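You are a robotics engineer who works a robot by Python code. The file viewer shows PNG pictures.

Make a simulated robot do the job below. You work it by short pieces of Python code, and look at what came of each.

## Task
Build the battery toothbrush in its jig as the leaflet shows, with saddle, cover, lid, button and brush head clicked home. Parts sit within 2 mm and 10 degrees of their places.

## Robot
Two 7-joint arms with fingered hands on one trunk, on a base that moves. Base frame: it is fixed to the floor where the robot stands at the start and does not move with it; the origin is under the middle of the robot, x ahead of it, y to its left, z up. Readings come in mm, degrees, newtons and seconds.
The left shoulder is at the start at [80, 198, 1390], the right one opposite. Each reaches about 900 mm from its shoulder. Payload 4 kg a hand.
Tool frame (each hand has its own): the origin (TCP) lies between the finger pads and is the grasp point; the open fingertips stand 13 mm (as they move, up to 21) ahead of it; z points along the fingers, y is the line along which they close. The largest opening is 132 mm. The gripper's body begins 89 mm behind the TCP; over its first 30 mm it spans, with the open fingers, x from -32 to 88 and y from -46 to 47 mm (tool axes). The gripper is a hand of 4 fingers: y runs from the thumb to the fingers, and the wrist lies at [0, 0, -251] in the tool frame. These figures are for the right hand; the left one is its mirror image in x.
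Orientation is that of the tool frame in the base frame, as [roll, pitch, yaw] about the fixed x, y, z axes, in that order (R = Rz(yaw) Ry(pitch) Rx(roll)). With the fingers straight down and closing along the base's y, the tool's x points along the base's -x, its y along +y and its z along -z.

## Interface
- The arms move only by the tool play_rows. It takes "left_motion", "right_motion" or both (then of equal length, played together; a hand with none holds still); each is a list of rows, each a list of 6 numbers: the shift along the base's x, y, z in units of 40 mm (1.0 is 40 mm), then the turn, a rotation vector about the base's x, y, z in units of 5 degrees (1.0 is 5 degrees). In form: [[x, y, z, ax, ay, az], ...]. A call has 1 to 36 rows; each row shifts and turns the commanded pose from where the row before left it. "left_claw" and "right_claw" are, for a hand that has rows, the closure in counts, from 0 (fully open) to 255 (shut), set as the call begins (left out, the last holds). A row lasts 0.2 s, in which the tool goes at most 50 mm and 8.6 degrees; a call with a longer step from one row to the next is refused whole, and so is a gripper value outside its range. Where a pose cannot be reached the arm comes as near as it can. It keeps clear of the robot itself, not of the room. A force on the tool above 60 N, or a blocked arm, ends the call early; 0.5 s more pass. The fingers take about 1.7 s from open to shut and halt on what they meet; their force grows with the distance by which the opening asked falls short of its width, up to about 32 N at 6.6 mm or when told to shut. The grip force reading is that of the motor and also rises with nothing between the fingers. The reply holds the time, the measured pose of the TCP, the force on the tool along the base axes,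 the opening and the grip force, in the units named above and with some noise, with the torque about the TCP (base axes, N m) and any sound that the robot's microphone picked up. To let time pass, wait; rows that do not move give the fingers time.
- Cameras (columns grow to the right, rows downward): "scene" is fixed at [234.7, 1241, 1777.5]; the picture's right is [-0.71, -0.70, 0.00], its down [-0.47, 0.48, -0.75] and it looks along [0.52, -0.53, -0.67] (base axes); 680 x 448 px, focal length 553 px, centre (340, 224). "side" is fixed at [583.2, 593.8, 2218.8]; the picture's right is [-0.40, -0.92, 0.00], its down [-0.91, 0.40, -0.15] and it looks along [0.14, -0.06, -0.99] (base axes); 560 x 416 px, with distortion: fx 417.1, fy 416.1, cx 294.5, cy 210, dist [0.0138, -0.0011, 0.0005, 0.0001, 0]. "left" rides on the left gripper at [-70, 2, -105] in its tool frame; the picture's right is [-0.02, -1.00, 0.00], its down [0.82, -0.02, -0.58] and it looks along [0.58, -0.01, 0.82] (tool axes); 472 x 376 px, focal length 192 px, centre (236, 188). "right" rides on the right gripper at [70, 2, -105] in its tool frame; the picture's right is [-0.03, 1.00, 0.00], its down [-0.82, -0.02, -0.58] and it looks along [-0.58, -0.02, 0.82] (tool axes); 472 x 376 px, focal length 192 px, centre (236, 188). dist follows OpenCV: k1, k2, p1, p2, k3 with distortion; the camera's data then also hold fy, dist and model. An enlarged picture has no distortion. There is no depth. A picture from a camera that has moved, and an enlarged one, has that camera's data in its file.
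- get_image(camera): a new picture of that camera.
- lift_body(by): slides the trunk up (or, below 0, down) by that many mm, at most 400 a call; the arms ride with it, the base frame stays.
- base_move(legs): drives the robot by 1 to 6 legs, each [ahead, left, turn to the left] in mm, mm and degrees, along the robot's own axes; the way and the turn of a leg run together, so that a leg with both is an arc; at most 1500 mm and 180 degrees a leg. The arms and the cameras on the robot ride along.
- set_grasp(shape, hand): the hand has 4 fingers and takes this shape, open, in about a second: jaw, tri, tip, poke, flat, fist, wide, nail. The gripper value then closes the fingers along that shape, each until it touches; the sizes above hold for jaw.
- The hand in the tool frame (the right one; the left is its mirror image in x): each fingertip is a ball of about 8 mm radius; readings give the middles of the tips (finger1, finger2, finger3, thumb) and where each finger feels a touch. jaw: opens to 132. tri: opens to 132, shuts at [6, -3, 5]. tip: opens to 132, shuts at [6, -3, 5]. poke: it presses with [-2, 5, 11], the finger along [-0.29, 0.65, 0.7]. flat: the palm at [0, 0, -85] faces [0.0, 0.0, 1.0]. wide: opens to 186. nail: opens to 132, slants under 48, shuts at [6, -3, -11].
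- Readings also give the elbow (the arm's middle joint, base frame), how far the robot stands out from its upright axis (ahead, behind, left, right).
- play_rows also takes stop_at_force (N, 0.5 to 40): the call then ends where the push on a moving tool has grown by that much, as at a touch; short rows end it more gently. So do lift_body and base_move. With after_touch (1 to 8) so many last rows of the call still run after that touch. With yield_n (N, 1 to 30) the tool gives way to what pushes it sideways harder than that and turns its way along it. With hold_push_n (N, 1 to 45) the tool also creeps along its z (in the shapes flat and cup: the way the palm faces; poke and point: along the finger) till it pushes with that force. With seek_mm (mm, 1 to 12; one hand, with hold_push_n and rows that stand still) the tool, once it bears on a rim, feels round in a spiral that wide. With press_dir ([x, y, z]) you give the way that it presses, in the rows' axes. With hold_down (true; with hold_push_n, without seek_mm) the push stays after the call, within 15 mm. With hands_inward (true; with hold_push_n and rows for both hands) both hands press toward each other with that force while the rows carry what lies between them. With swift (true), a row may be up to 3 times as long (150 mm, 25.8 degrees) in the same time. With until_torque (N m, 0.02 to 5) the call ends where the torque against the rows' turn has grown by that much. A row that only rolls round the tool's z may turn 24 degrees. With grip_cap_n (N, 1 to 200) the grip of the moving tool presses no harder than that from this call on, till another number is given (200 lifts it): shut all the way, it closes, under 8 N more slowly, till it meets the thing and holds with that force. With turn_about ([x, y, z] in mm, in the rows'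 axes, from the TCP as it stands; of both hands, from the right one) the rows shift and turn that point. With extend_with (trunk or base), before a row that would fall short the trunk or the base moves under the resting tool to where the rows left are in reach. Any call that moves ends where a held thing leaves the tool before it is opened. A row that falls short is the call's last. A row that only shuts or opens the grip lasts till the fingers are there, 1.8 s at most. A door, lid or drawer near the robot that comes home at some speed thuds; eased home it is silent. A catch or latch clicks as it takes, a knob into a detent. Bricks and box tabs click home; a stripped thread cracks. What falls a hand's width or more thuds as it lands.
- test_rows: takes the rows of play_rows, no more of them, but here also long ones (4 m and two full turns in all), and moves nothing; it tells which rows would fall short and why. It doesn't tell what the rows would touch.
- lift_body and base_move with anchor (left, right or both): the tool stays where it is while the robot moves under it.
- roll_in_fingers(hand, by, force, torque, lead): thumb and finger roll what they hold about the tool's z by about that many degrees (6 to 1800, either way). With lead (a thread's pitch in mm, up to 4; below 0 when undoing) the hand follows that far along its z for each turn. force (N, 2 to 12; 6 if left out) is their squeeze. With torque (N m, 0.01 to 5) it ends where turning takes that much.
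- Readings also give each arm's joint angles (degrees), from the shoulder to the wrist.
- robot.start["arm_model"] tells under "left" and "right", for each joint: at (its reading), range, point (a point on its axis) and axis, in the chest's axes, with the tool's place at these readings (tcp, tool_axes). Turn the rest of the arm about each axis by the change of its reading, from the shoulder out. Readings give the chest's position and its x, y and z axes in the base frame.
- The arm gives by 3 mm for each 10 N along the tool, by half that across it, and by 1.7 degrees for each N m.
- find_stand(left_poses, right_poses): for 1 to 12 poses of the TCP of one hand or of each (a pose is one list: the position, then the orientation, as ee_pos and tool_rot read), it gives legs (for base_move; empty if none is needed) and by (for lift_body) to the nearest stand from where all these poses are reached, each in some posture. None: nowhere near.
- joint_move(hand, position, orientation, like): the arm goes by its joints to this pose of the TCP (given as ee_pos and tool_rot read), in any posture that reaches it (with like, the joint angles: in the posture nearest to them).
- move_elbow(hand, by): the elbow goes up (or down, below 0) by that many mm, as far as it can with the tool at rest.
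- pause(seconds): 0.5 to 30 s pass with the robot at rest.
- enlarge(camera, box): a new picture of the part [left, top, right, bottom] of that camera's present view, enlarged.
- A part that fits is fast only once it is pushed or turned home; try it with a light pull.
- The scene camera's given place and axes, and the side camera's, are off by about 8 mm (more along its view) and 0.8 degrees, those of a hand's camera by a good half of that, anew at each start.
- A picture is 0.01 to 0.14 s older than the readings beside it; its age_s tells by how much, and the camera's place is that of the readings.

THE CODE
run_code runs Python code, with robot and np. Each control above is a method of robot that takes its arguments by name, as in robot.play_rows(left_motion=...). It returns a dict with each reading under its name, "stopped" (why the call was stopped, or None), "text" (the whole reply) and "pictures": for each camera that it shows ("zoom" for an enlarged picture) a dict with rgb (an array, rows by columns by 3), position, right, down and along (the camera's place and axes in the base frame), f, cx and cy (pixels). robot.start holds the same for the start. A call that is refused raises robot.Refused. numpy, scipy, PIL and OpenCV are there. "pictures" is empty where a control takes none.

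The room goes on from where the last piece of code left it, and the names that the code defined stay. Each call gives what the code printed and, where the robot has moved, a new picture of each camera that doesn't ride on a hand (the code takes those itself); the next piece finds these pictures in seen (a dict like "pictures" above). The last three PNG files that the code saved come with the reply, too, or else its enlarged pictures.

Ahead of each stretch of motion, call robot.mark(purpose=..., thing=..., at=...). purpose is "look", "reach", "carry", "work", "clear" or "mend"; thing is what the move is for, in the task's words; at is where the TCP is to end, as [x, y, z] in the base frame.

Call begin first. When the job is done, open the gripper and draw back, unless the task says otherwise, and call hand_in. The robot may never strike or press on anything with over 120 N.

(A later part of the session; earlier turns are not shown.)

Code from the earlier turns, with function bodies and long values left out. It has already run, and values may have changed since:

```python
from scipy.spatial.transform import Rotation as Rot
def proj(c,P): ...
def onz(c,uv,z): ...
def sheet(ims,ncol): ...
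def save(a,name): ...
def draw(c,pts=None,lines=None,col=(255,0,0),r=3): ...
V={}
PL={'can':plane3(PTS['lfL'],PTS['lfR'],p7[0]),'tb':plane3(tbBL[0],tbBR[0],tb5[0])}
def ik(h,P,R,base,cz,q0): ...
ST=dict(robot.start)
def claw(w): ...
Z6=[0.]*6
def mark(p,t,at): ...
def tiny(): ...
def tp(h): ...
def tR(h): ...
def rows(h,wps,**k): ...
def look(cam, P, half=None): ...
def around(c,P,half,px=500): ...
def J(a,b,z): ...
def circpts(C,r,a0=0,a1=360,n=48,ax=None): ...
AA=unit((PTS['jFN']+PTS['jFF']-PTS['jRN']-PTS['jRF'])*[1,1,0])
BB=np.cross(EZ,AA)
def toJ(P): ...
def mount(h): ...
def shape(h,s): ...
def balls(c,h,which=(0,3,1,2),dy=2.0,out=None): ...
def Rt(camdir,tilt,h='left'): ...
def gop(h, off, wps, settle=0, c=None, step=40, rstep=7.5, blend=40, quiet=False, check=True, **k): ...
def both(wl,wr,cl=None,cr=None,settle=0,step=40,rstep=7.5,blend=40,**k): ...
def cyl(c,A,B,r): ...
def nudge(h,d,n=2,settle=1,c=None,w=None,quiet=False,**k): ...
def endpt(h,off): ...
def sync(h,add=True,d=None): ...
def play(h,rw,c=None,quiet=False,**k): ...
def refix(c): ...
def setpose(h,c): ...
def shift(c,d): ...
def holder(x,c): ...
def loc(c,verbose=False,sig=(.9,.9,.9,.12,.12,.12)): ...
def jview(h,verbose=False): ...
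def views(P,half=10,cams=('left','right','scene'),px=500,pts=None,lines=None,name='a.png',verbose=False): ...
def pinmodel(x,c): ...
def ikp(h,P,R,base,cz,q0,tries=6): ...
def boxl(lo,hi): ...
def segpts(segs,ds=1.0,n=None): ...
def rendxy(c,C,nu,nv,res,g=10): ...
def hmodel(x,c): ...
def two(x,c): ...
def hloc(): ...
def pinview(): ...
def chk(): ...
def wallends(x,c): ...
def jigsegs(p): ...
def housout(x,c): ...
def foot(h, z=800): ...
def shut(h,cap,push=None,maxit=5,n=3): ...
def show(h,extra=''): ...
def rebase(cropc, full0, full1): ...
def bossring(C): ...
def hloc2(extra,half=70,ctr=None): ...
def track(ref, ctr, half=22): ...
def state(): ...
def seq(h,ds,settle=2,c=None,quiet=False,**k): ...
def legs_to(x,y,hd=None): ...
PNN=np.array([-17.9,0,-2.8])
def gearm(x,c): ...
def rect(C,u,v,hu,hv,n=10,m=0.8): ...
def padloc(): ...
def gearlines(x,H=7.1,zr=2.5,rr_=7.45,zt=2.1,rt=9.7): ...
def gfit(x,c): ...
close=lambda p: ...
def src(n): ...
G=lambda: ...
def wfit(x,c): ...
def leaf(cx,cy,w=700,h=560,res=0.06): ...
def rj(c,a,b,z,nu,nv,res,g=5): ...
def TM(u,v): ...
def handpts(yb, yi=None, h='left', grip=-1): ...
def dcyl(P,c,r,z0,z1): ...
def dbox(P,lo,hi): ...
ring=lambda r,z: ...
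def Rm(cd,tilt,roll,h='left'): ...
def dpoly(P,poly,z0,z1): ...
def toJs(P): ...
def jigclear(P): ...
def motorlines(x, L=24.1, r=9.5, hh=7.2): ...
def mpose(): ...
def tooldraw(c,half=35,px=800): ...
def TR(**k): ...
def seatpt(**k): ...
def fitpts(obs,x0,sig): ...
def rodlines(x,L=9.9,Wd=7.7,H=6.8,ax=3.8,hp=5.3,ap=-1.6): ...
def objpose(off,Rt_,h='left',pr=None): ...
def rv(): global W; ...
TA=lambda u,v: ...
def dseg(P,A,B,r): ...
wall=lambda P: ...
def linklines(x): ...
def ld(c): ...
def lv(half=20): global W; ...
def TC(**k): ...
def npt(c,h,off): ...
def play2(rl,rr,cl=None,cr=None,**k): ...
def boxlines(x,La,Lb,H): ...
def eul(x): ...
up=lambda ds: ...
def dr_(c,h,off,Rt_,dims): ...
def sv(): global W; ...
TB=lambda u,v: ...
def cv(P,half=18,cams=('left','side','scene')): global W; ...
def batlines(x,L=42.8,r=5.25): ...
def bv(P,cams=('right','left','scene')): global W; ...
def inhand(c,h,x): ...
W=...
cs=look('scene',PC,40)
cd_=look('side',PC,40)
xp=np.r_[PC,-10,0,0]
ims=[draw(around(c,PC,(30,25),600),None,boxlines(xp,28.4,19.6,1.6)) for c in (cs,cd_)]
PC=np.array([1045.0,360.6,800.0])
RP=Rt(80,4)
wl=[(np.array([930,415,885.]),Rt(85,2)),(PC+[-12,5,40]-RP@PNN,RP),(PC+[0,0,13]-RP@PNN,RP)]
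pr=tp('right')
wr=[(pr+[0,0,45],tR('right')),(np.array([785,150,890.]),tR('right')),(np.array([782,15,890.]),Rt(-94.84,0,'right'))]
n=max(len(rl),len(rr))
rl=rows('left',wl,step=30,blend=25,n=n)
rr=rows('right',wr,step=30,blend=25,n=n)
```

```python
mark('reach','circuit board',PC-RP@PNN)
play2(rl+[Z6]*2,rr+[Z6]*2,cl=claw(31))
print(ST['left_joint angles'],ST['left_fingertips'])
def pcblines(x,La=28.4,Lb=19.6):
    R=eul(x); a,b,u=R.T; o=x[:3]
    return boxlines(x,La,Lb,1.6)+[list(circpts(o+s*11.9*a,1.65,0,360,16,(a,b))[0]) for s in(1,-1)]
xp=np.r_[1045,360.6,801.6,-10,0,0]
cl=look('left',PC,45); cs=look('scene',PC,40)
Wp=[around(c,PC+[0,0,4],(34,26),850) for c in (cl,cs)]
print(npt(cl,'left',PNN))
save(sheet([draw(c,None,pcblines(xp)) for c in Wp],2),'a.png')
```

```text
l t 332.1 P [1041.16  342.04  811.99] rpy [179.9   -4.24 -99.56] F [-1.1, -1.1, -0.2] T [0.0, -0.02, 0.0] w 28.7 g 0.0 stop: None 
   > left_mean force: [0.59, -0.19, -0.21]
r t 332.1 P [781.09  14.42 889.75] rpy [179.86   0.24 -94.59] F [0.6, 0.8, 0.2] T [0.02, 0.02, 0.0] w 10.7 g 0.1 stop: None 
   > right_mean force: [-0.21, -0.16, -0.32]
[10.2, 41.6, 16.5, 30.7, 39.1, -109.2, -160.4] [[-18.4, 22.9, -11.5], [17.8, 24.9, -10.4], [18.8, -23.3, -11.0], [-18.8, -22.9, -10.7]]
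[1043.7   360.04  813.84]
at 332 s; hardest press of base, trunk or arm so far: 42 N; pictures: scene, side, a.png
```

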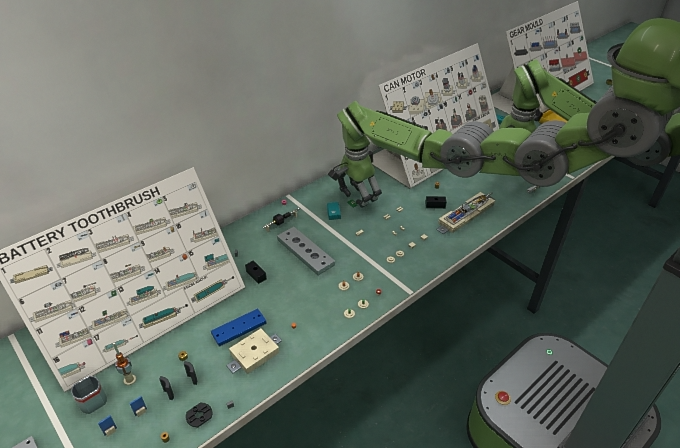

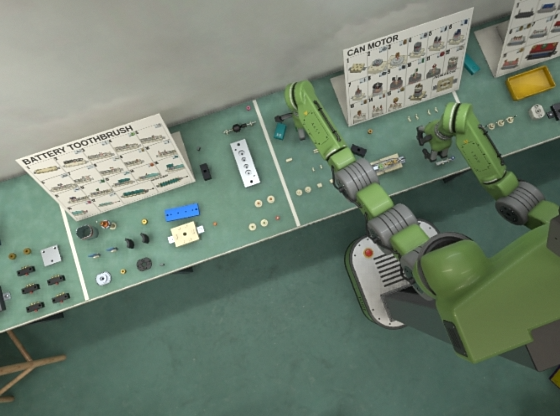

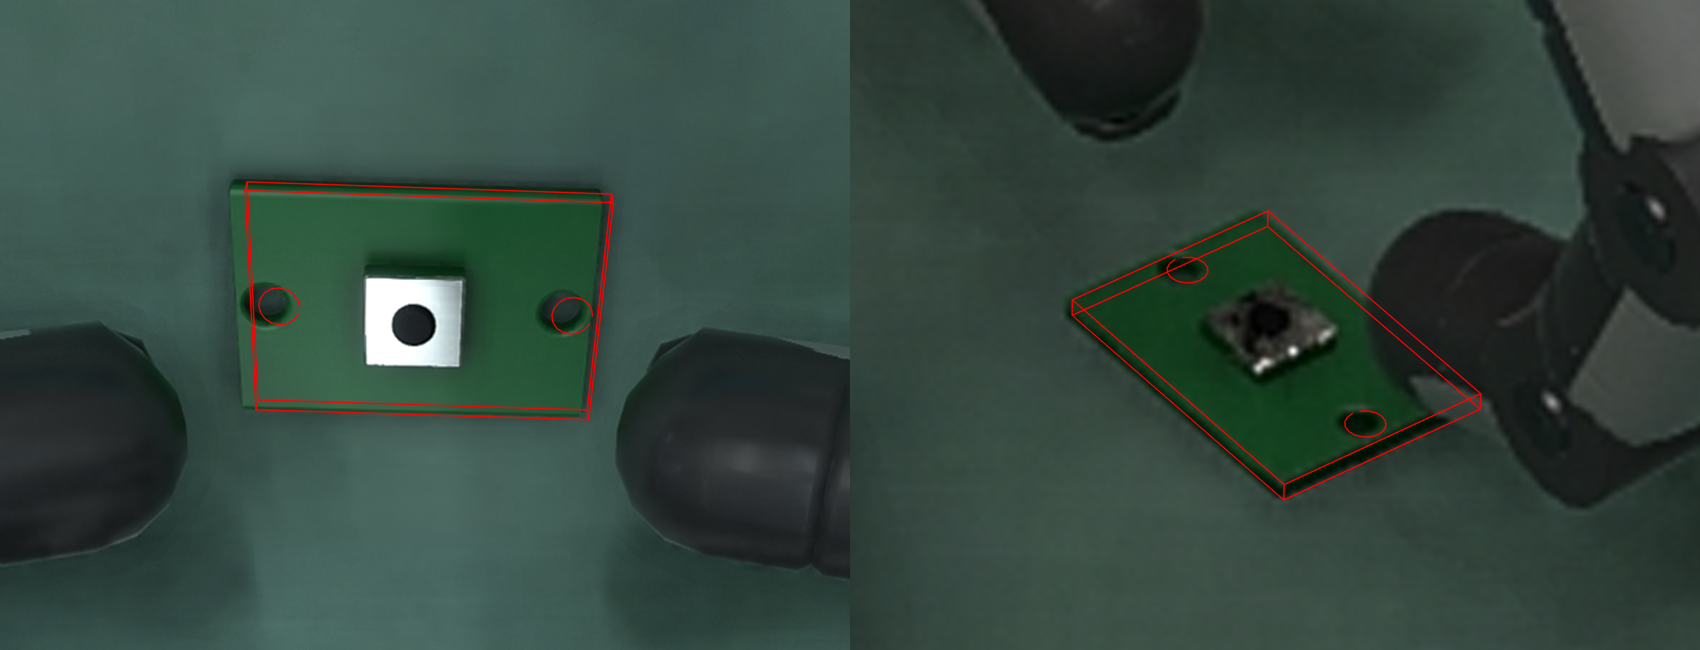

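```python
ca=Wp[0]
P_=[onz(ca,uv,801.6) for uv in [(230,189),(600,198),(243,407),(581,417),(266,305),(565,314)]]
for q in P_: print(q)
print(np.linalg.norm(P_[0]-P_[1]),np.linalg.norm(P_[2]-P_[3]),np.linalg.norm(P_[0]-P_[2]),np.linalg.norm(P_[4]-P_[5]))
Cc=(P_[4]+P_[5])/2; d=P_[4]-P_[5]; print(Cc,np.mean(P_[:4],0),np.degrees(np.arctan2(d[1],d[0])))
print('nail',npt(cl,'left',PNN))
print('hole dia',np.linalg.norm(onz(ca,(240,305),801.6)-onz(ca,(292,305),801.6)))
tiny()
```

```text
[1031.63  372.94  801.6 ]
[1059.73  368.26  801.6 ]
[1028.3   353.78  801.6 ]
[1056.69  348.79  801.6 ]
[1032.27  362.9   801.6 ]
[1056.19  358.73  801.6 ]
28.49363982984244 28.825929155048257 19.450447892353555 24.278444981229217
[1044.23  360.82  801.6 ] [1044.09  360.94  801.6 ] 170.09678079845958
nail [1043.7   360.04  813.84]
hole dia 4.212236489713935
at 332 s; hardest press of base, trunk or arm so far: 42 N; pictures: z.png
```

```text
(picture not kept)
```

```python
d=np.array([0.45,0.75,0])
seq('left',[d*.6+[0,0,-5],d*.4+[0,0,-4],[0,0,-2.5],[0,0,-1.2],[0,0,-1.0],[0,0,-1.0],[0,0,-1.0]],settle=0,c=claw(30),stop_at_force=2.5)
cl=look('left',PC,45); cs=look('scene',PC,40)
Wp=[around(c,PC+[0,0,2],(34,26),850) for c in (cl,cs)]
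print(npt(cl,'left',PNN),ST['left_fingertips'],ST['left_touch'])
xp=np.r_[1044.2,360.85,801.6,-10,0,0]
save(sheet([draw(c,[npt(cl,'left',PNN)],pcblines(xp)) for c in Wp],2),'a.png')
```

```text
l t 334.1 P [1041.91  342.8   799.26] rpy [179.93  -3.97 -99.47] F [-1.2, -0.4, 1.2] T [0.04, 0.05, 0.01] w 29.5 g 0.1 stop: stopped in row 7 (left hand): the force on the tool changed by as much as was asked; the commanded pose now lies on the row's line, as far along as the tool got 
   > left_touch: [[-22.2, 17.7, -2.8], -, -, -]
[1044.74  361.27  800.36] [[-18.4, 22.9, -11.5], [18.6, 23.2, -10.2], [18.1, -22.8, -11.3], [-18.0, -22.7, -10.8]] [[-22.2, 17.7, -2.8], None, None, None]
at 334 s; hardest press of base, trunk or arm so far: 42 N; pictures: scene, side, a.png
```

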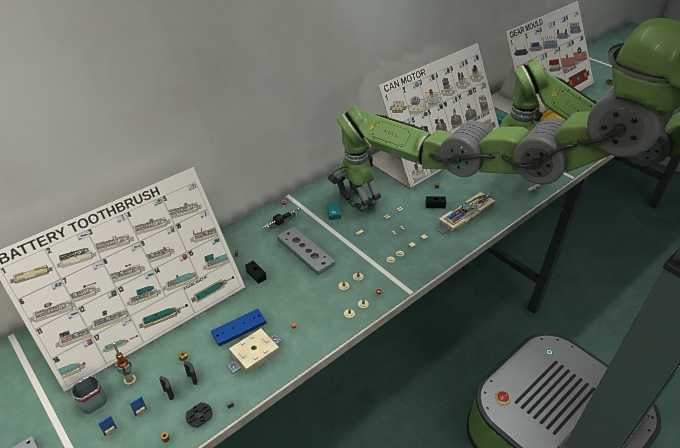

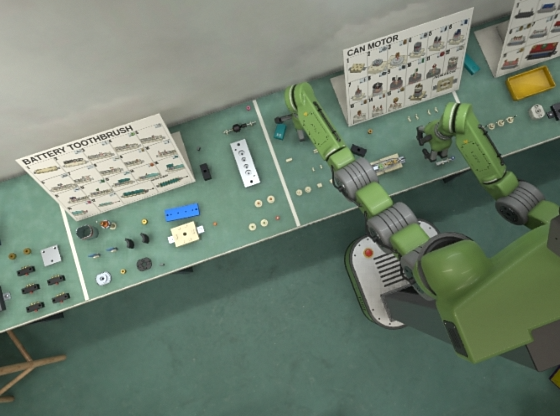

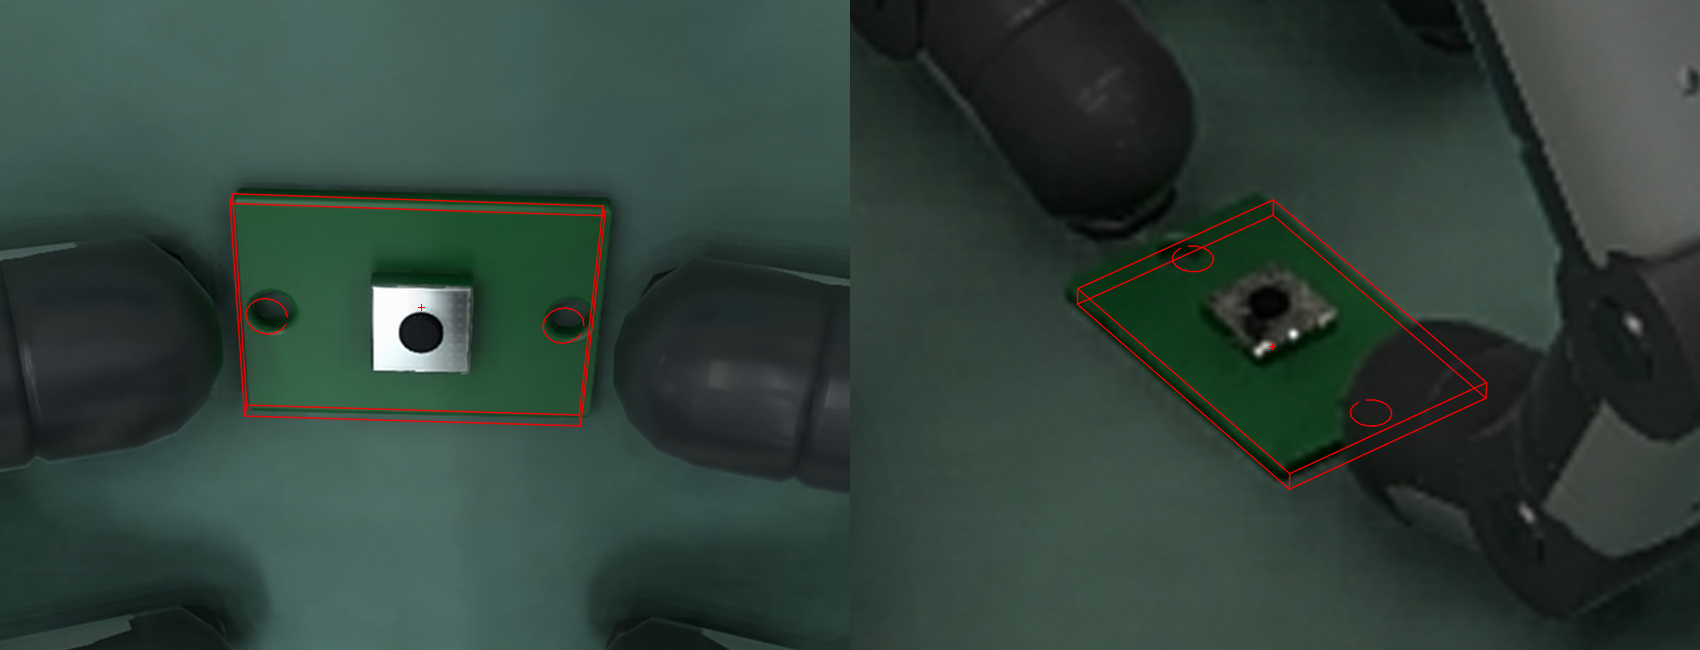

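```python
play('left',[Z6]*7,c=255,grip_cap_n=5,hold_push_n=3)
cl=look('left',PC,45); cs=look('scene',PC,40)
Wp=[around(c,PC+[0,0,2],(34,26),850) for c in (cl,cs)]
print(npt(cl,'left',PNN),ST['left_fingertips'],ST['left_touch'])
save(sheet([draw(c,[npt(cl,'left',PNN)],pcblines(xp)) for c in Wp],2),'a.png')
```

```text
l t 336.8 P [1043.04  342.47  799.28] rpy [-179.92   -3.91  -99.54] F [0.6, -0.7, 2.8] T [0.04, -0.02, -0.02] w 11.1 g 5.0 stop: None 
   > left_mean force: [0.61, 0.06, 3.5]
   > left_touch: [[-18.0, 15.4, -3.2], -, -, [-19.7, -14.0, -2.7]]
[1045.24  360.82  800.51] [[-17.6, 20.0, -9.8], [18.0, 4.8, -12.1], [18.4, -6.7, -12.9], [-18.1, -19.2, -9.6]] [[-18.0, 15.4, -3.2], None, None, [-19.7, -14.0, -2.7]]
at 337 s; hardest press of base, trunk or arm so far: 42 N; pictures: scene, side, a.png
```

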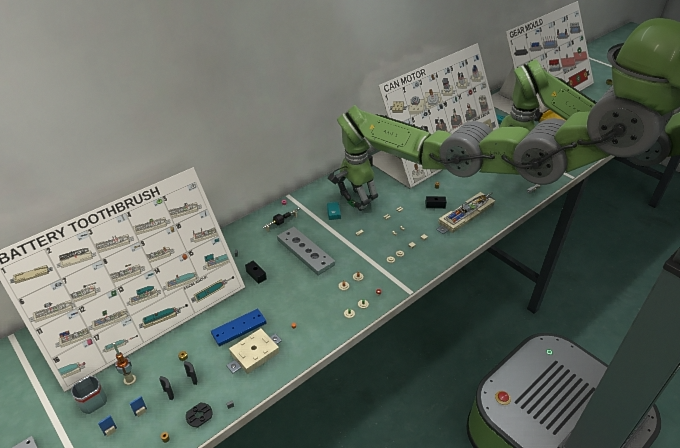

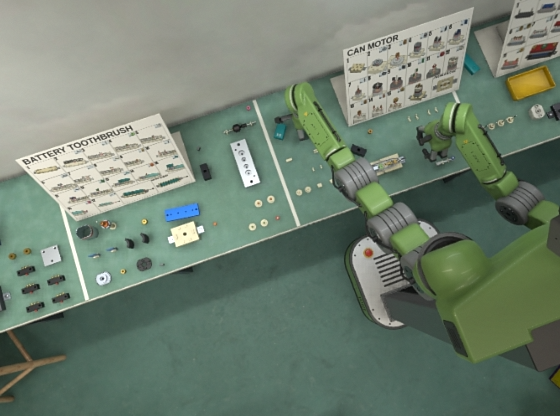

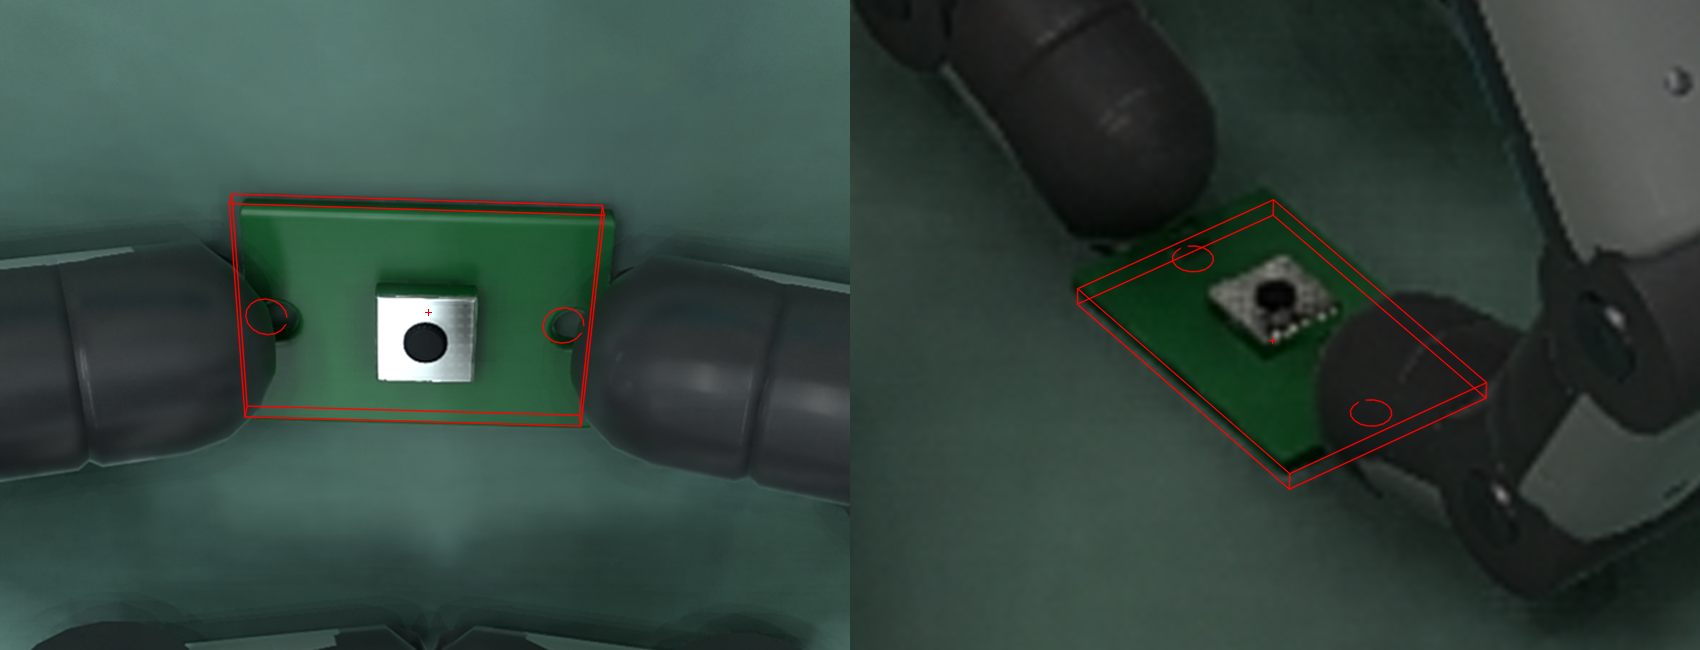

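```python
mark('carry','circuit board',J(9,0.3,830))
seq('left',[[0,0,4],[0,0,8],[0,0,8]],settle=1)
Q=tp('left')+tR('left')@PNN
cl=look('left',Q,45); cs=look('scene',Q,40)
Wp=[around(c,Q,(34,26),850) for c in (cl,cs)]
print(npt(cl,'left',PNN),ST['left_fingertips'],ST['left_touch'])
save(sheet(Wp,2),'a.png')
```

```text
l t 337.8 P [1042.5   342.49  818.22] rpy [-179.92   -4.07  -99.6 ] F [-0.4, 0.2, 0.3] T [-0.01, 0.02, 0.01] w 10.7 g 5.1 stop: None 
   > left_touch: [[-17.1, 14.0, -2.9], -, -, [-18.2, -14.0, -2.8]]
[1045.03  360.98  818.97] [[-17.6, 20.0, -9.8], [18.0, 4.8, -12.1], [18.4, -6.7, -12.9], [-18.1, -19.2, -9.6]] [[-17.1, 14.0, -2.9], None, None, [-18.2, -14.0, -2.8]]
at 338 s; hardest press of base, trunk or arm so far: 42 N; pictures: scene, side, a.png
```

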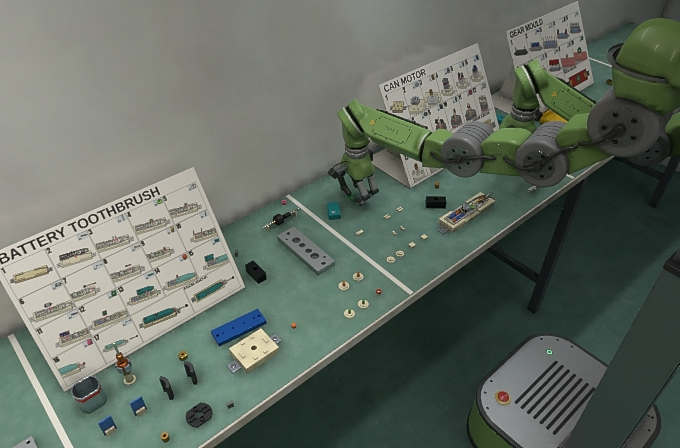

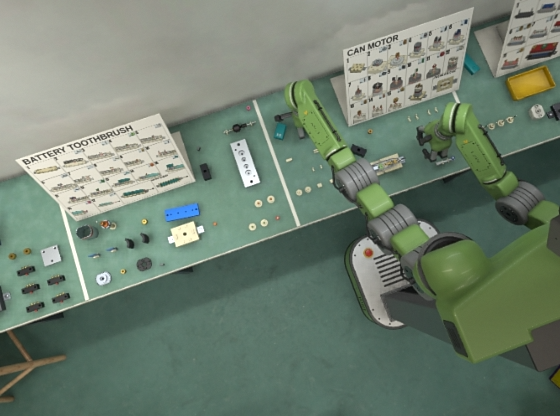

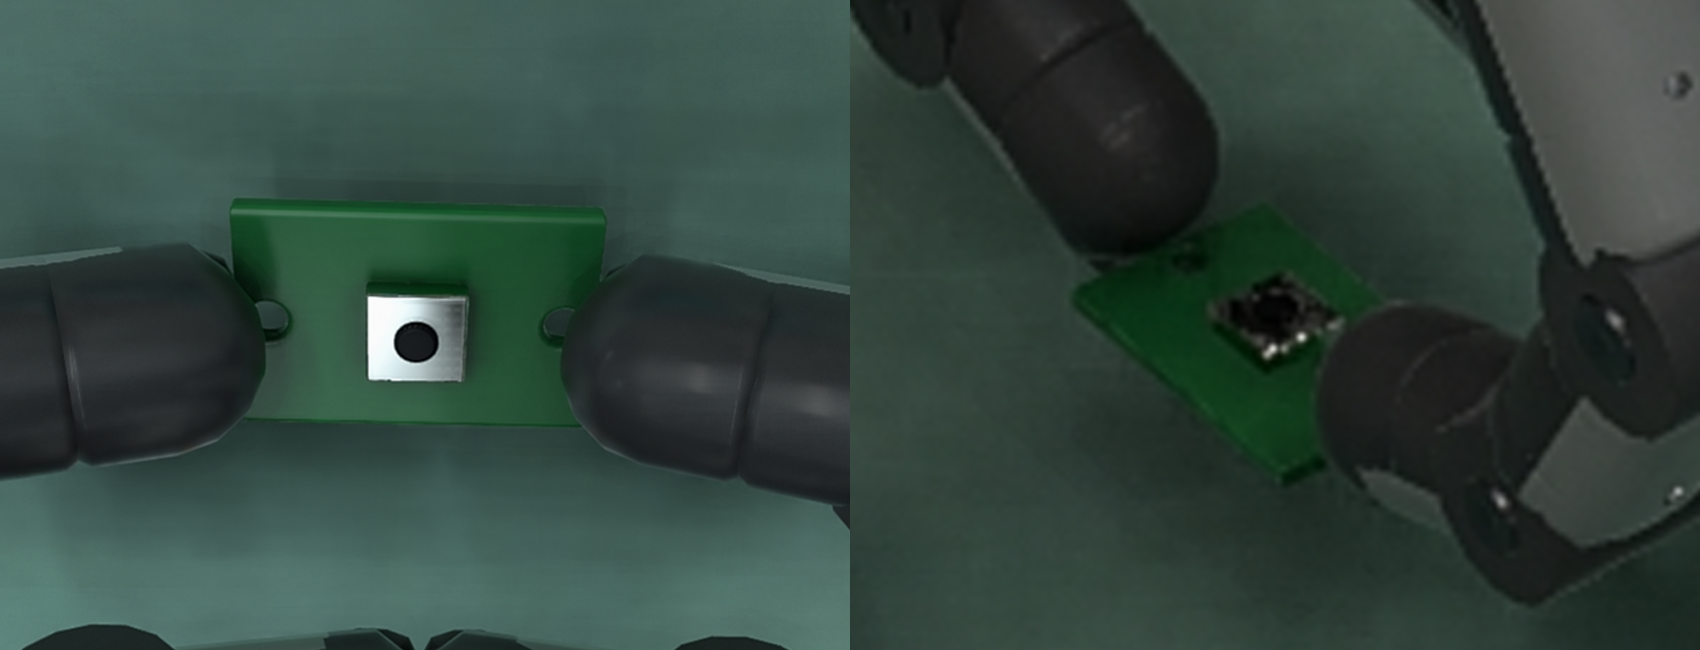

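```python
ca=Wp[0]; cs_=Wp[1]
# object x along the long axis (picture right), y toward the camera side
obs=[(ca,np.array([231,211.]),(-14.25,9.75,0)),(ca,np.array([606,221.]),(14.25,9.75,0)),(ca,np.array([233,198.]),(-14.25,9.75,-1.6)),(ca,np.array([604,208.]),(14.25,9.75,-1.6)),
     (ca,np.array([410,423.]),(0,-9.75,0)),(ca,np.array([292,321.]),(-10,0,0)),(ca,np.array([539,327.]),(10,0,0))]
x0=np.r_[npt(cl,'left',PNN)+[0,0,1.2],-10,0,0]
x,e=fitpts(obs,x0,[2,2,0.5,3,1,3]); print(x,e)
offP,RPt=inhand(cl,'left',x); print(offP,RPt)
print(objpose(offP,RPt,'left',(np.zeros(3),Rt(85.16,4))))
save(sheet([draw(c,None,pcblines(x)) for c in Wp],2),'a.png')
RQ=Rt(85.16,4)
T=J(-8.85,0.3,840.5)
p0=tp('left')
wps=[(p0+[-5,-3,30],tR('left')),(np.array([900,245,862.]),Rt(83,4)),(T+[10,8,14]-RQ@offP,RQ),(T-RQ@offP,RQ)]
rw=rows('left',wps,step=36,blend=25); print(len(rw),robot.test_rows(left_motion=rw)['text'][:200]); print(np.round(rw,2))
```

```text
[1044.74  360.31  819.47  -10.64   -1.33    0.9 ] [[-0.06 -0.16]
 [ 0.03 -0.08]
 [-0.07  0.07]
 [ 0.01  0.16]
 [ 0.17 -0.03]
 [-0.13  0.01]
 [ 0.06  0.04]]
[-17.17   0.17  -3.25] [[ 0.02 -1.    0.09]
 [-1.   -0.02 -0.02]
 [ 0.03 -0.09 -1.  ]]
[ 1.29 17.3   2.05 -5.88 -1.41  0.97]
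11 every row is in reach
left fingertips at the last pose, as now bent (base frame): [[776.0, 189.0, 847.0], [787.0, 152.0, 852.0], [799.0, 151.0, 852.0], [814.0, 185.0, 847.0]]
[[-0.05 -0.03  0.28  0.    0.    0.  ]
 [-0.38 -0.26  0.46  0.    0.    0.05]
 [-0.69 -0.47  0.11  0.    0.    0.1 ]
 [-0.72 -0.49  0.07  0.    0.    0.11]
 [-0.72 -0.49  0.07  0.    0.    0.11]
 [-0.74 -0.51  0.07  0.    0.    0.11]
 [-0.71 -0.5  -0.01  0.    0.    0.12]
 [-0.71 -0.51 -0.07  0.    0.    0.13]
 [-0.71 -0.51 -0.07  0.   -0.    0.13]
 [-0.59 -0.43 -0.23  0.   -0.    0.08]
 [-0.17 -0.13 -0.17 -0.    0.    0.01]]
at 338 s; hardest press of base, trunk or arm so far: 42 N; pictures: scene, side, a.png
```

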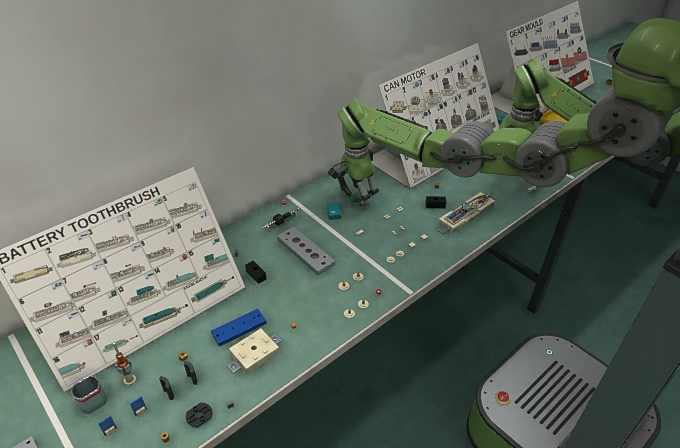

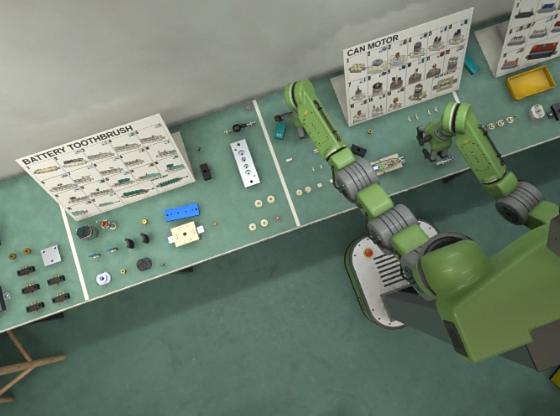

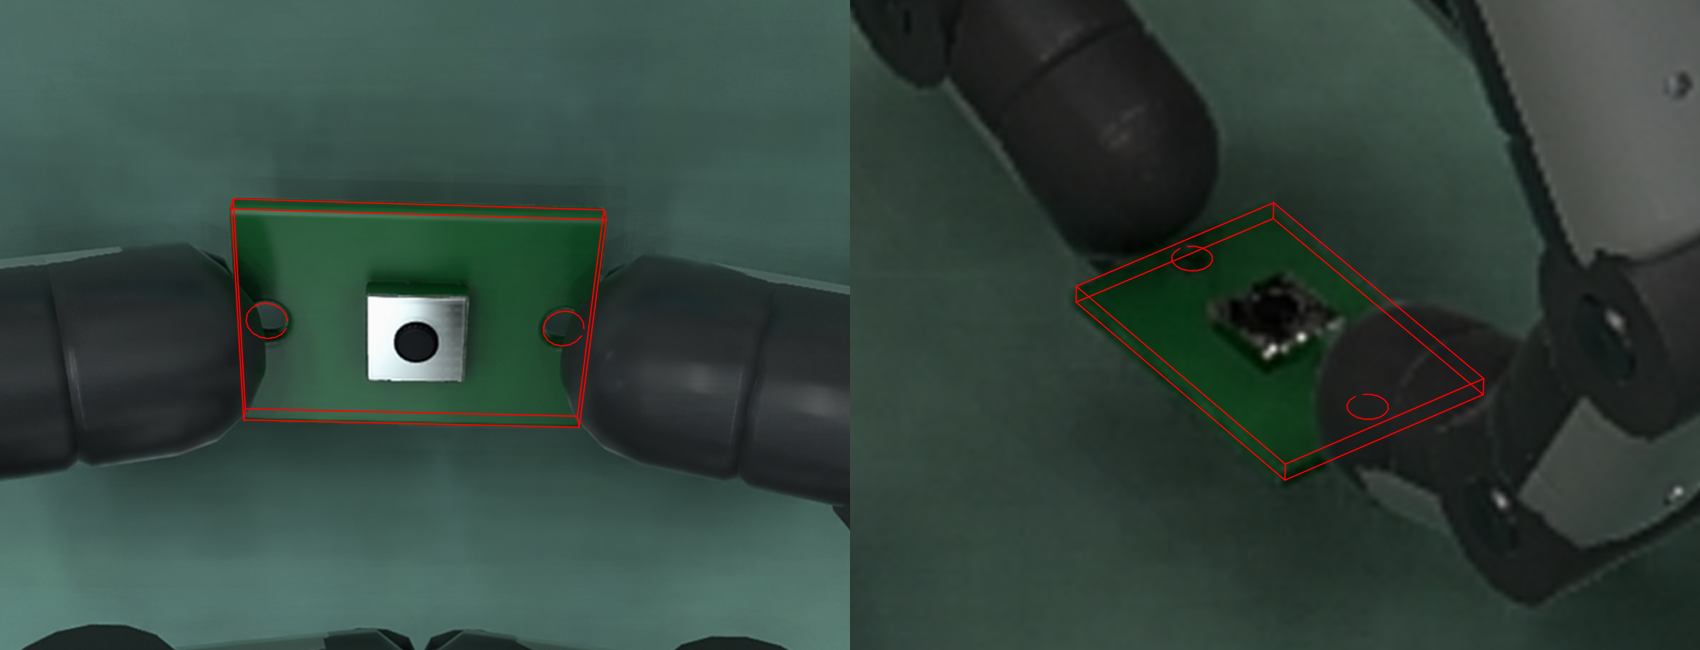

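```python
RQ=Rt(86.0,4)
wps=[(p0+[-5,-3,30],tR('left')),(np.array([900,245,862.]),Rt(83,4)),(T+[10,8,14]-RQ@offP,RQ),(T-RQ@offP,RQ)]
rw=rows('left',wps,step=36,blend=25)
play('left',rw+[Z6]*2)
def postlines(): return [list(circpts(J(-8.85,0.3+s*11.85,834.6),1.3,0,360,16,(AA,BB))[0]) for s in(1,-1)]
def pv(P=J(-8.85,0.3,836),cams=('left','right','scene')):
    global W
    W=views(P,(24,20),cams=cams,px=750,verbose=True,lines=lambda c:pcblines(objpose(offP,RPt,'left'))+postlines())
    x=objpose(offP,RPt,'left'); print('pcb',toJ(x[:3]),x[3:])
pv()
```

```text
l t 340.5 P [793.66 169.   838.37] rpy [-179.87   -4.15  -94.41] F [0.2, 0.0, -0.2] T [0.01, 0.02, -0.01] w 10.7 g 5.1 stop: None 
   > left_mean force: [0.02, -0.02, 0.03]
   > left_touch: [[-15.2, 13.2, -3.4], -, -, [-17.0, -14.0, -4.1]]
loc left [-0.07 -0.09 -0.26 -0.03  0.15 -0.02] (173, 0.93, 0.1)
loc right [-0.37 -0.06  0.06  0.03  0.08  0.12] (133, 0.92, 0.14)
pcb [ -8.4  -0.8 840.6] [-5.43 -1.13  0.86]
at 341 s; hardest press of base, trunk or arm so far: 42 N; pictures: scene, side
```

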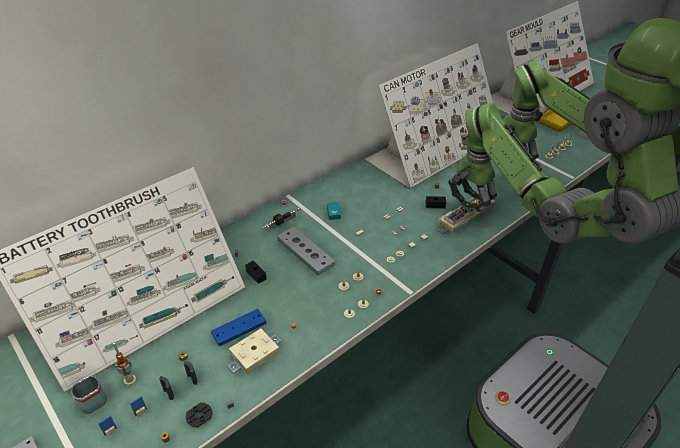

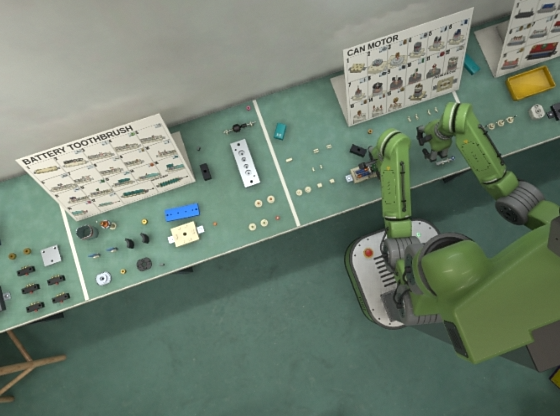

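```python
L=pcblines(objpose(offP,RPt,'left'))+postlines()
save(sheet([draw(W[k],None,L) for k in('left','right','scene')]+[W['left']],2),'a.png')
```

```text
at 341 s; hardest press of base, trunk or arm so far: 42 N; pictures: a.png
```

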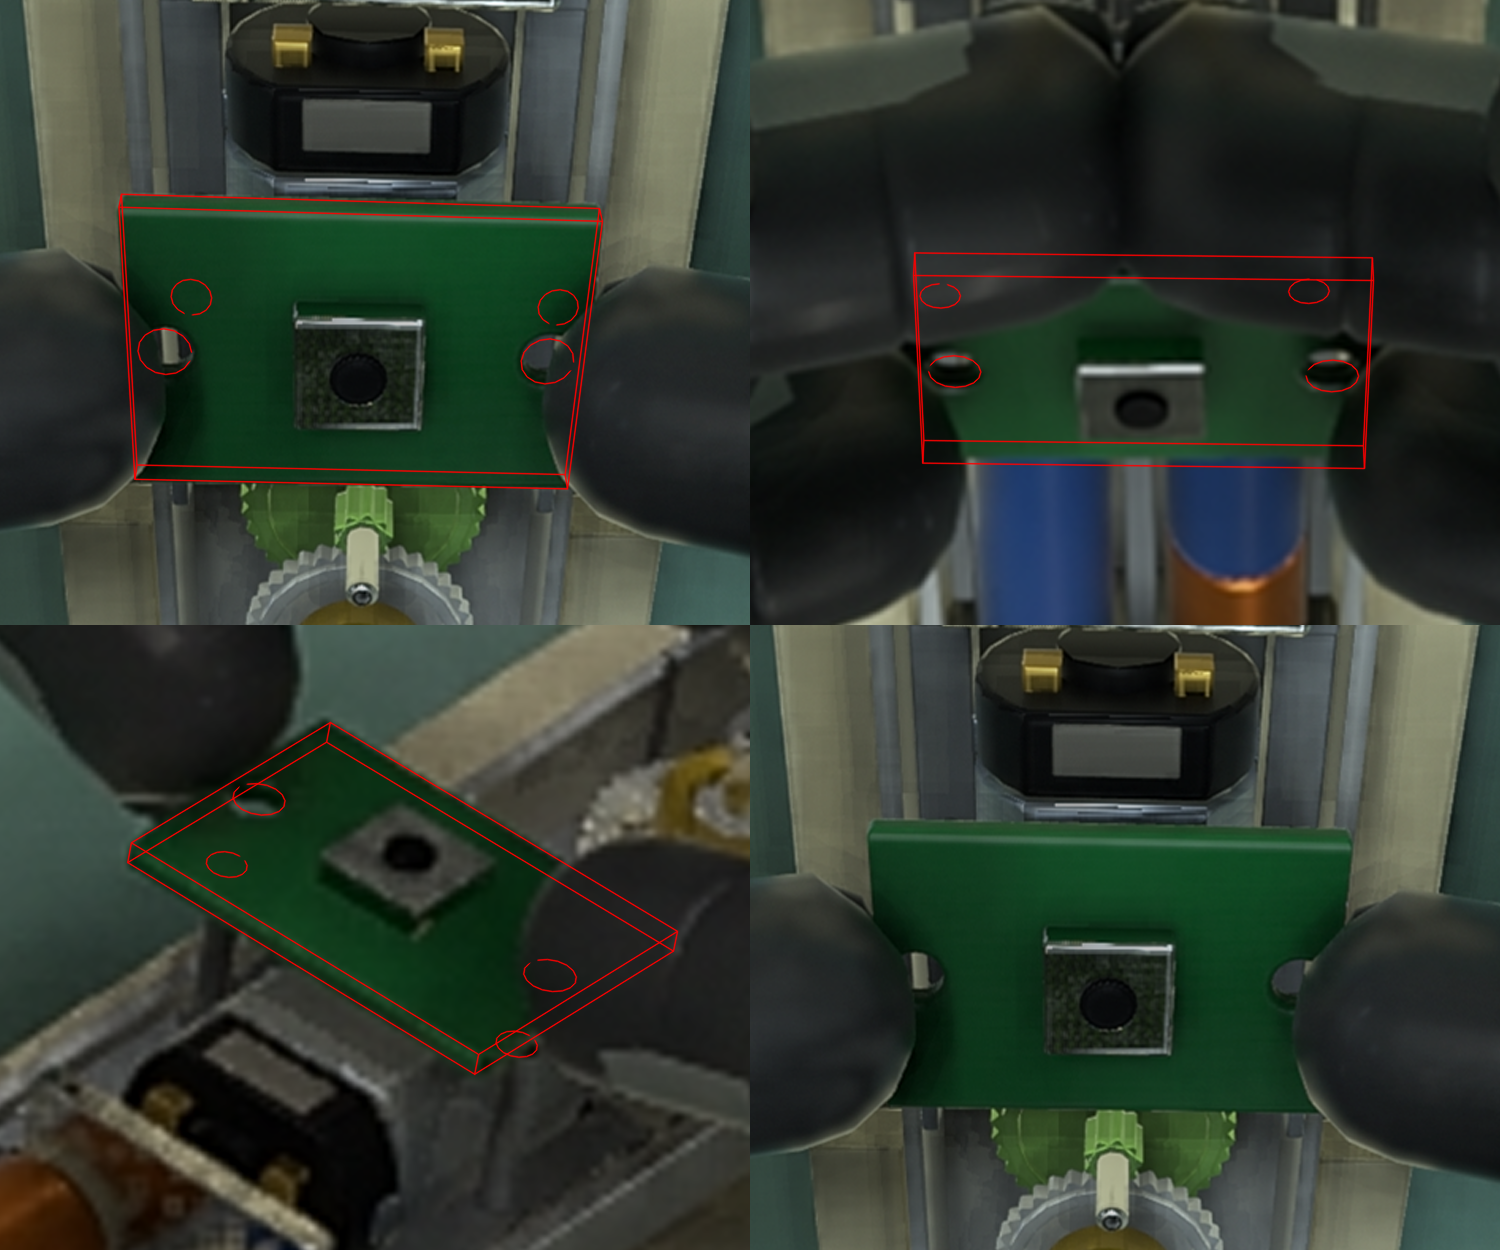

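```python
cl=W['left_full']; cr=W['right_full']
a=rj(cl,-8,0,822.2,900,450,0.1); b=rj(cl,-8,0,831.5,900,450,0.1); c=rj(cl,-8,0,827.3,900,450,0.1)
save(sheet([a,b,c,rj(cr,-8,0,822.2,900,450,0.1)],2),'a.png')
ca=W['left']
print('pin top',toJ(onz(ca,(361,595),831.5)))
print('motor label',[toJ(onz(ca,uv,830.9)) for uv in[(302,100),(431,103),(303,148),(429,152)]])
```

```text
pin top [ 17.97  -0.03 831.5 ]
motor label [array([-20.79,  -4.55, 830.9 ]), array([-20.85,   3.45, 830.9 ]), array([-17.61,  -4.48, 830.9 ]), array([-17.59,   3.48, 830.9 ])]
at 341 s; hardest press of base, trunk or arm so far: 42 N; pictures: a.png
```

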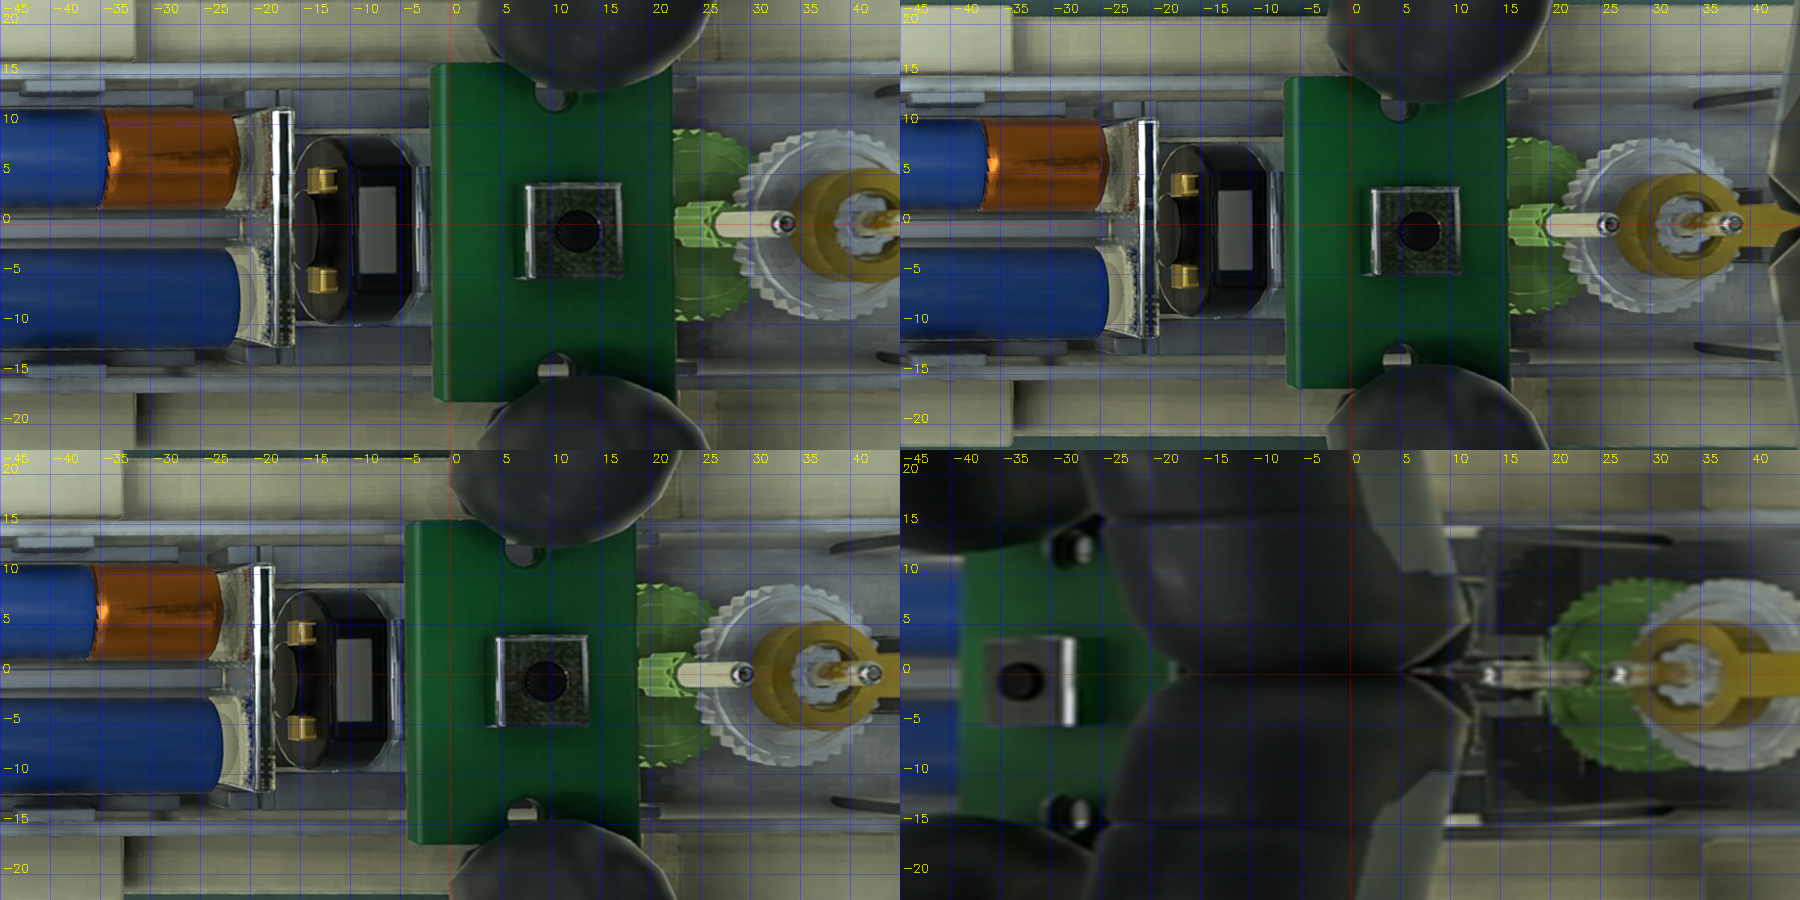

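```python
def postlines(): return [list(circpts(J(-8.8,-0.2+s*11.85,834.6),1.3,0,360,16,(AA,BB))[0]) for s in(1,-1)]
def pv(P=J(-8.85,0,835),cams=('left','right','scene')):
    global W
    L=lambda c:pcblines(objpose(offP,RPt,'left'))+postlines()
    W=views(P,(24,20),cams=cams,px=750,verbose=True)
    save(sheet([draw(W[k],None,L(0)) for k in cams]+[W['left']],2),'a.png')
    x=objpose(offP,RPt,'left'); print('pcb',toJ(x[:3]),x[3:])
Rn=Rot.from_euler('z',0.7,degrees=True).as_matrix()@tR('left')
gop('left',offP,[(J(-8.75,-0.3,837.3),Rn)],settle=2,step=3,rstep=1)
pv()
```

```text
l t 341.4 P [794.85 169.27 835.27] rpy [-179.9    -4.24  -93.65] F [0.0, -0.9, 0.7] T [0.02, 0.0, -0.05] w 10.7 g 5.0 stop: None pt [795.77 186.61 837.25]
   > left_mean force: [-0.47, -0.19, 0.0]
   > left_touch: [[-14.6, 14.1, -3.0], -, -, [-17.6, -13.4, -3.3]]
loc left [ 0.28  0.28 -0.63 -0.08  0.1  -0.02] (184, 0.96, 0.1)
loc right [ 0.16 -0.21 -0.13  0.03  0.04  0.12] (143, 0.93, 0.15)
pcb [ -8.45  -0.29 837.79] [-4.67 -1.22  0.82]
at 341 s; hardest press of base, trunk or arm so far: 42 N; pictures: scene, side, a.png
```

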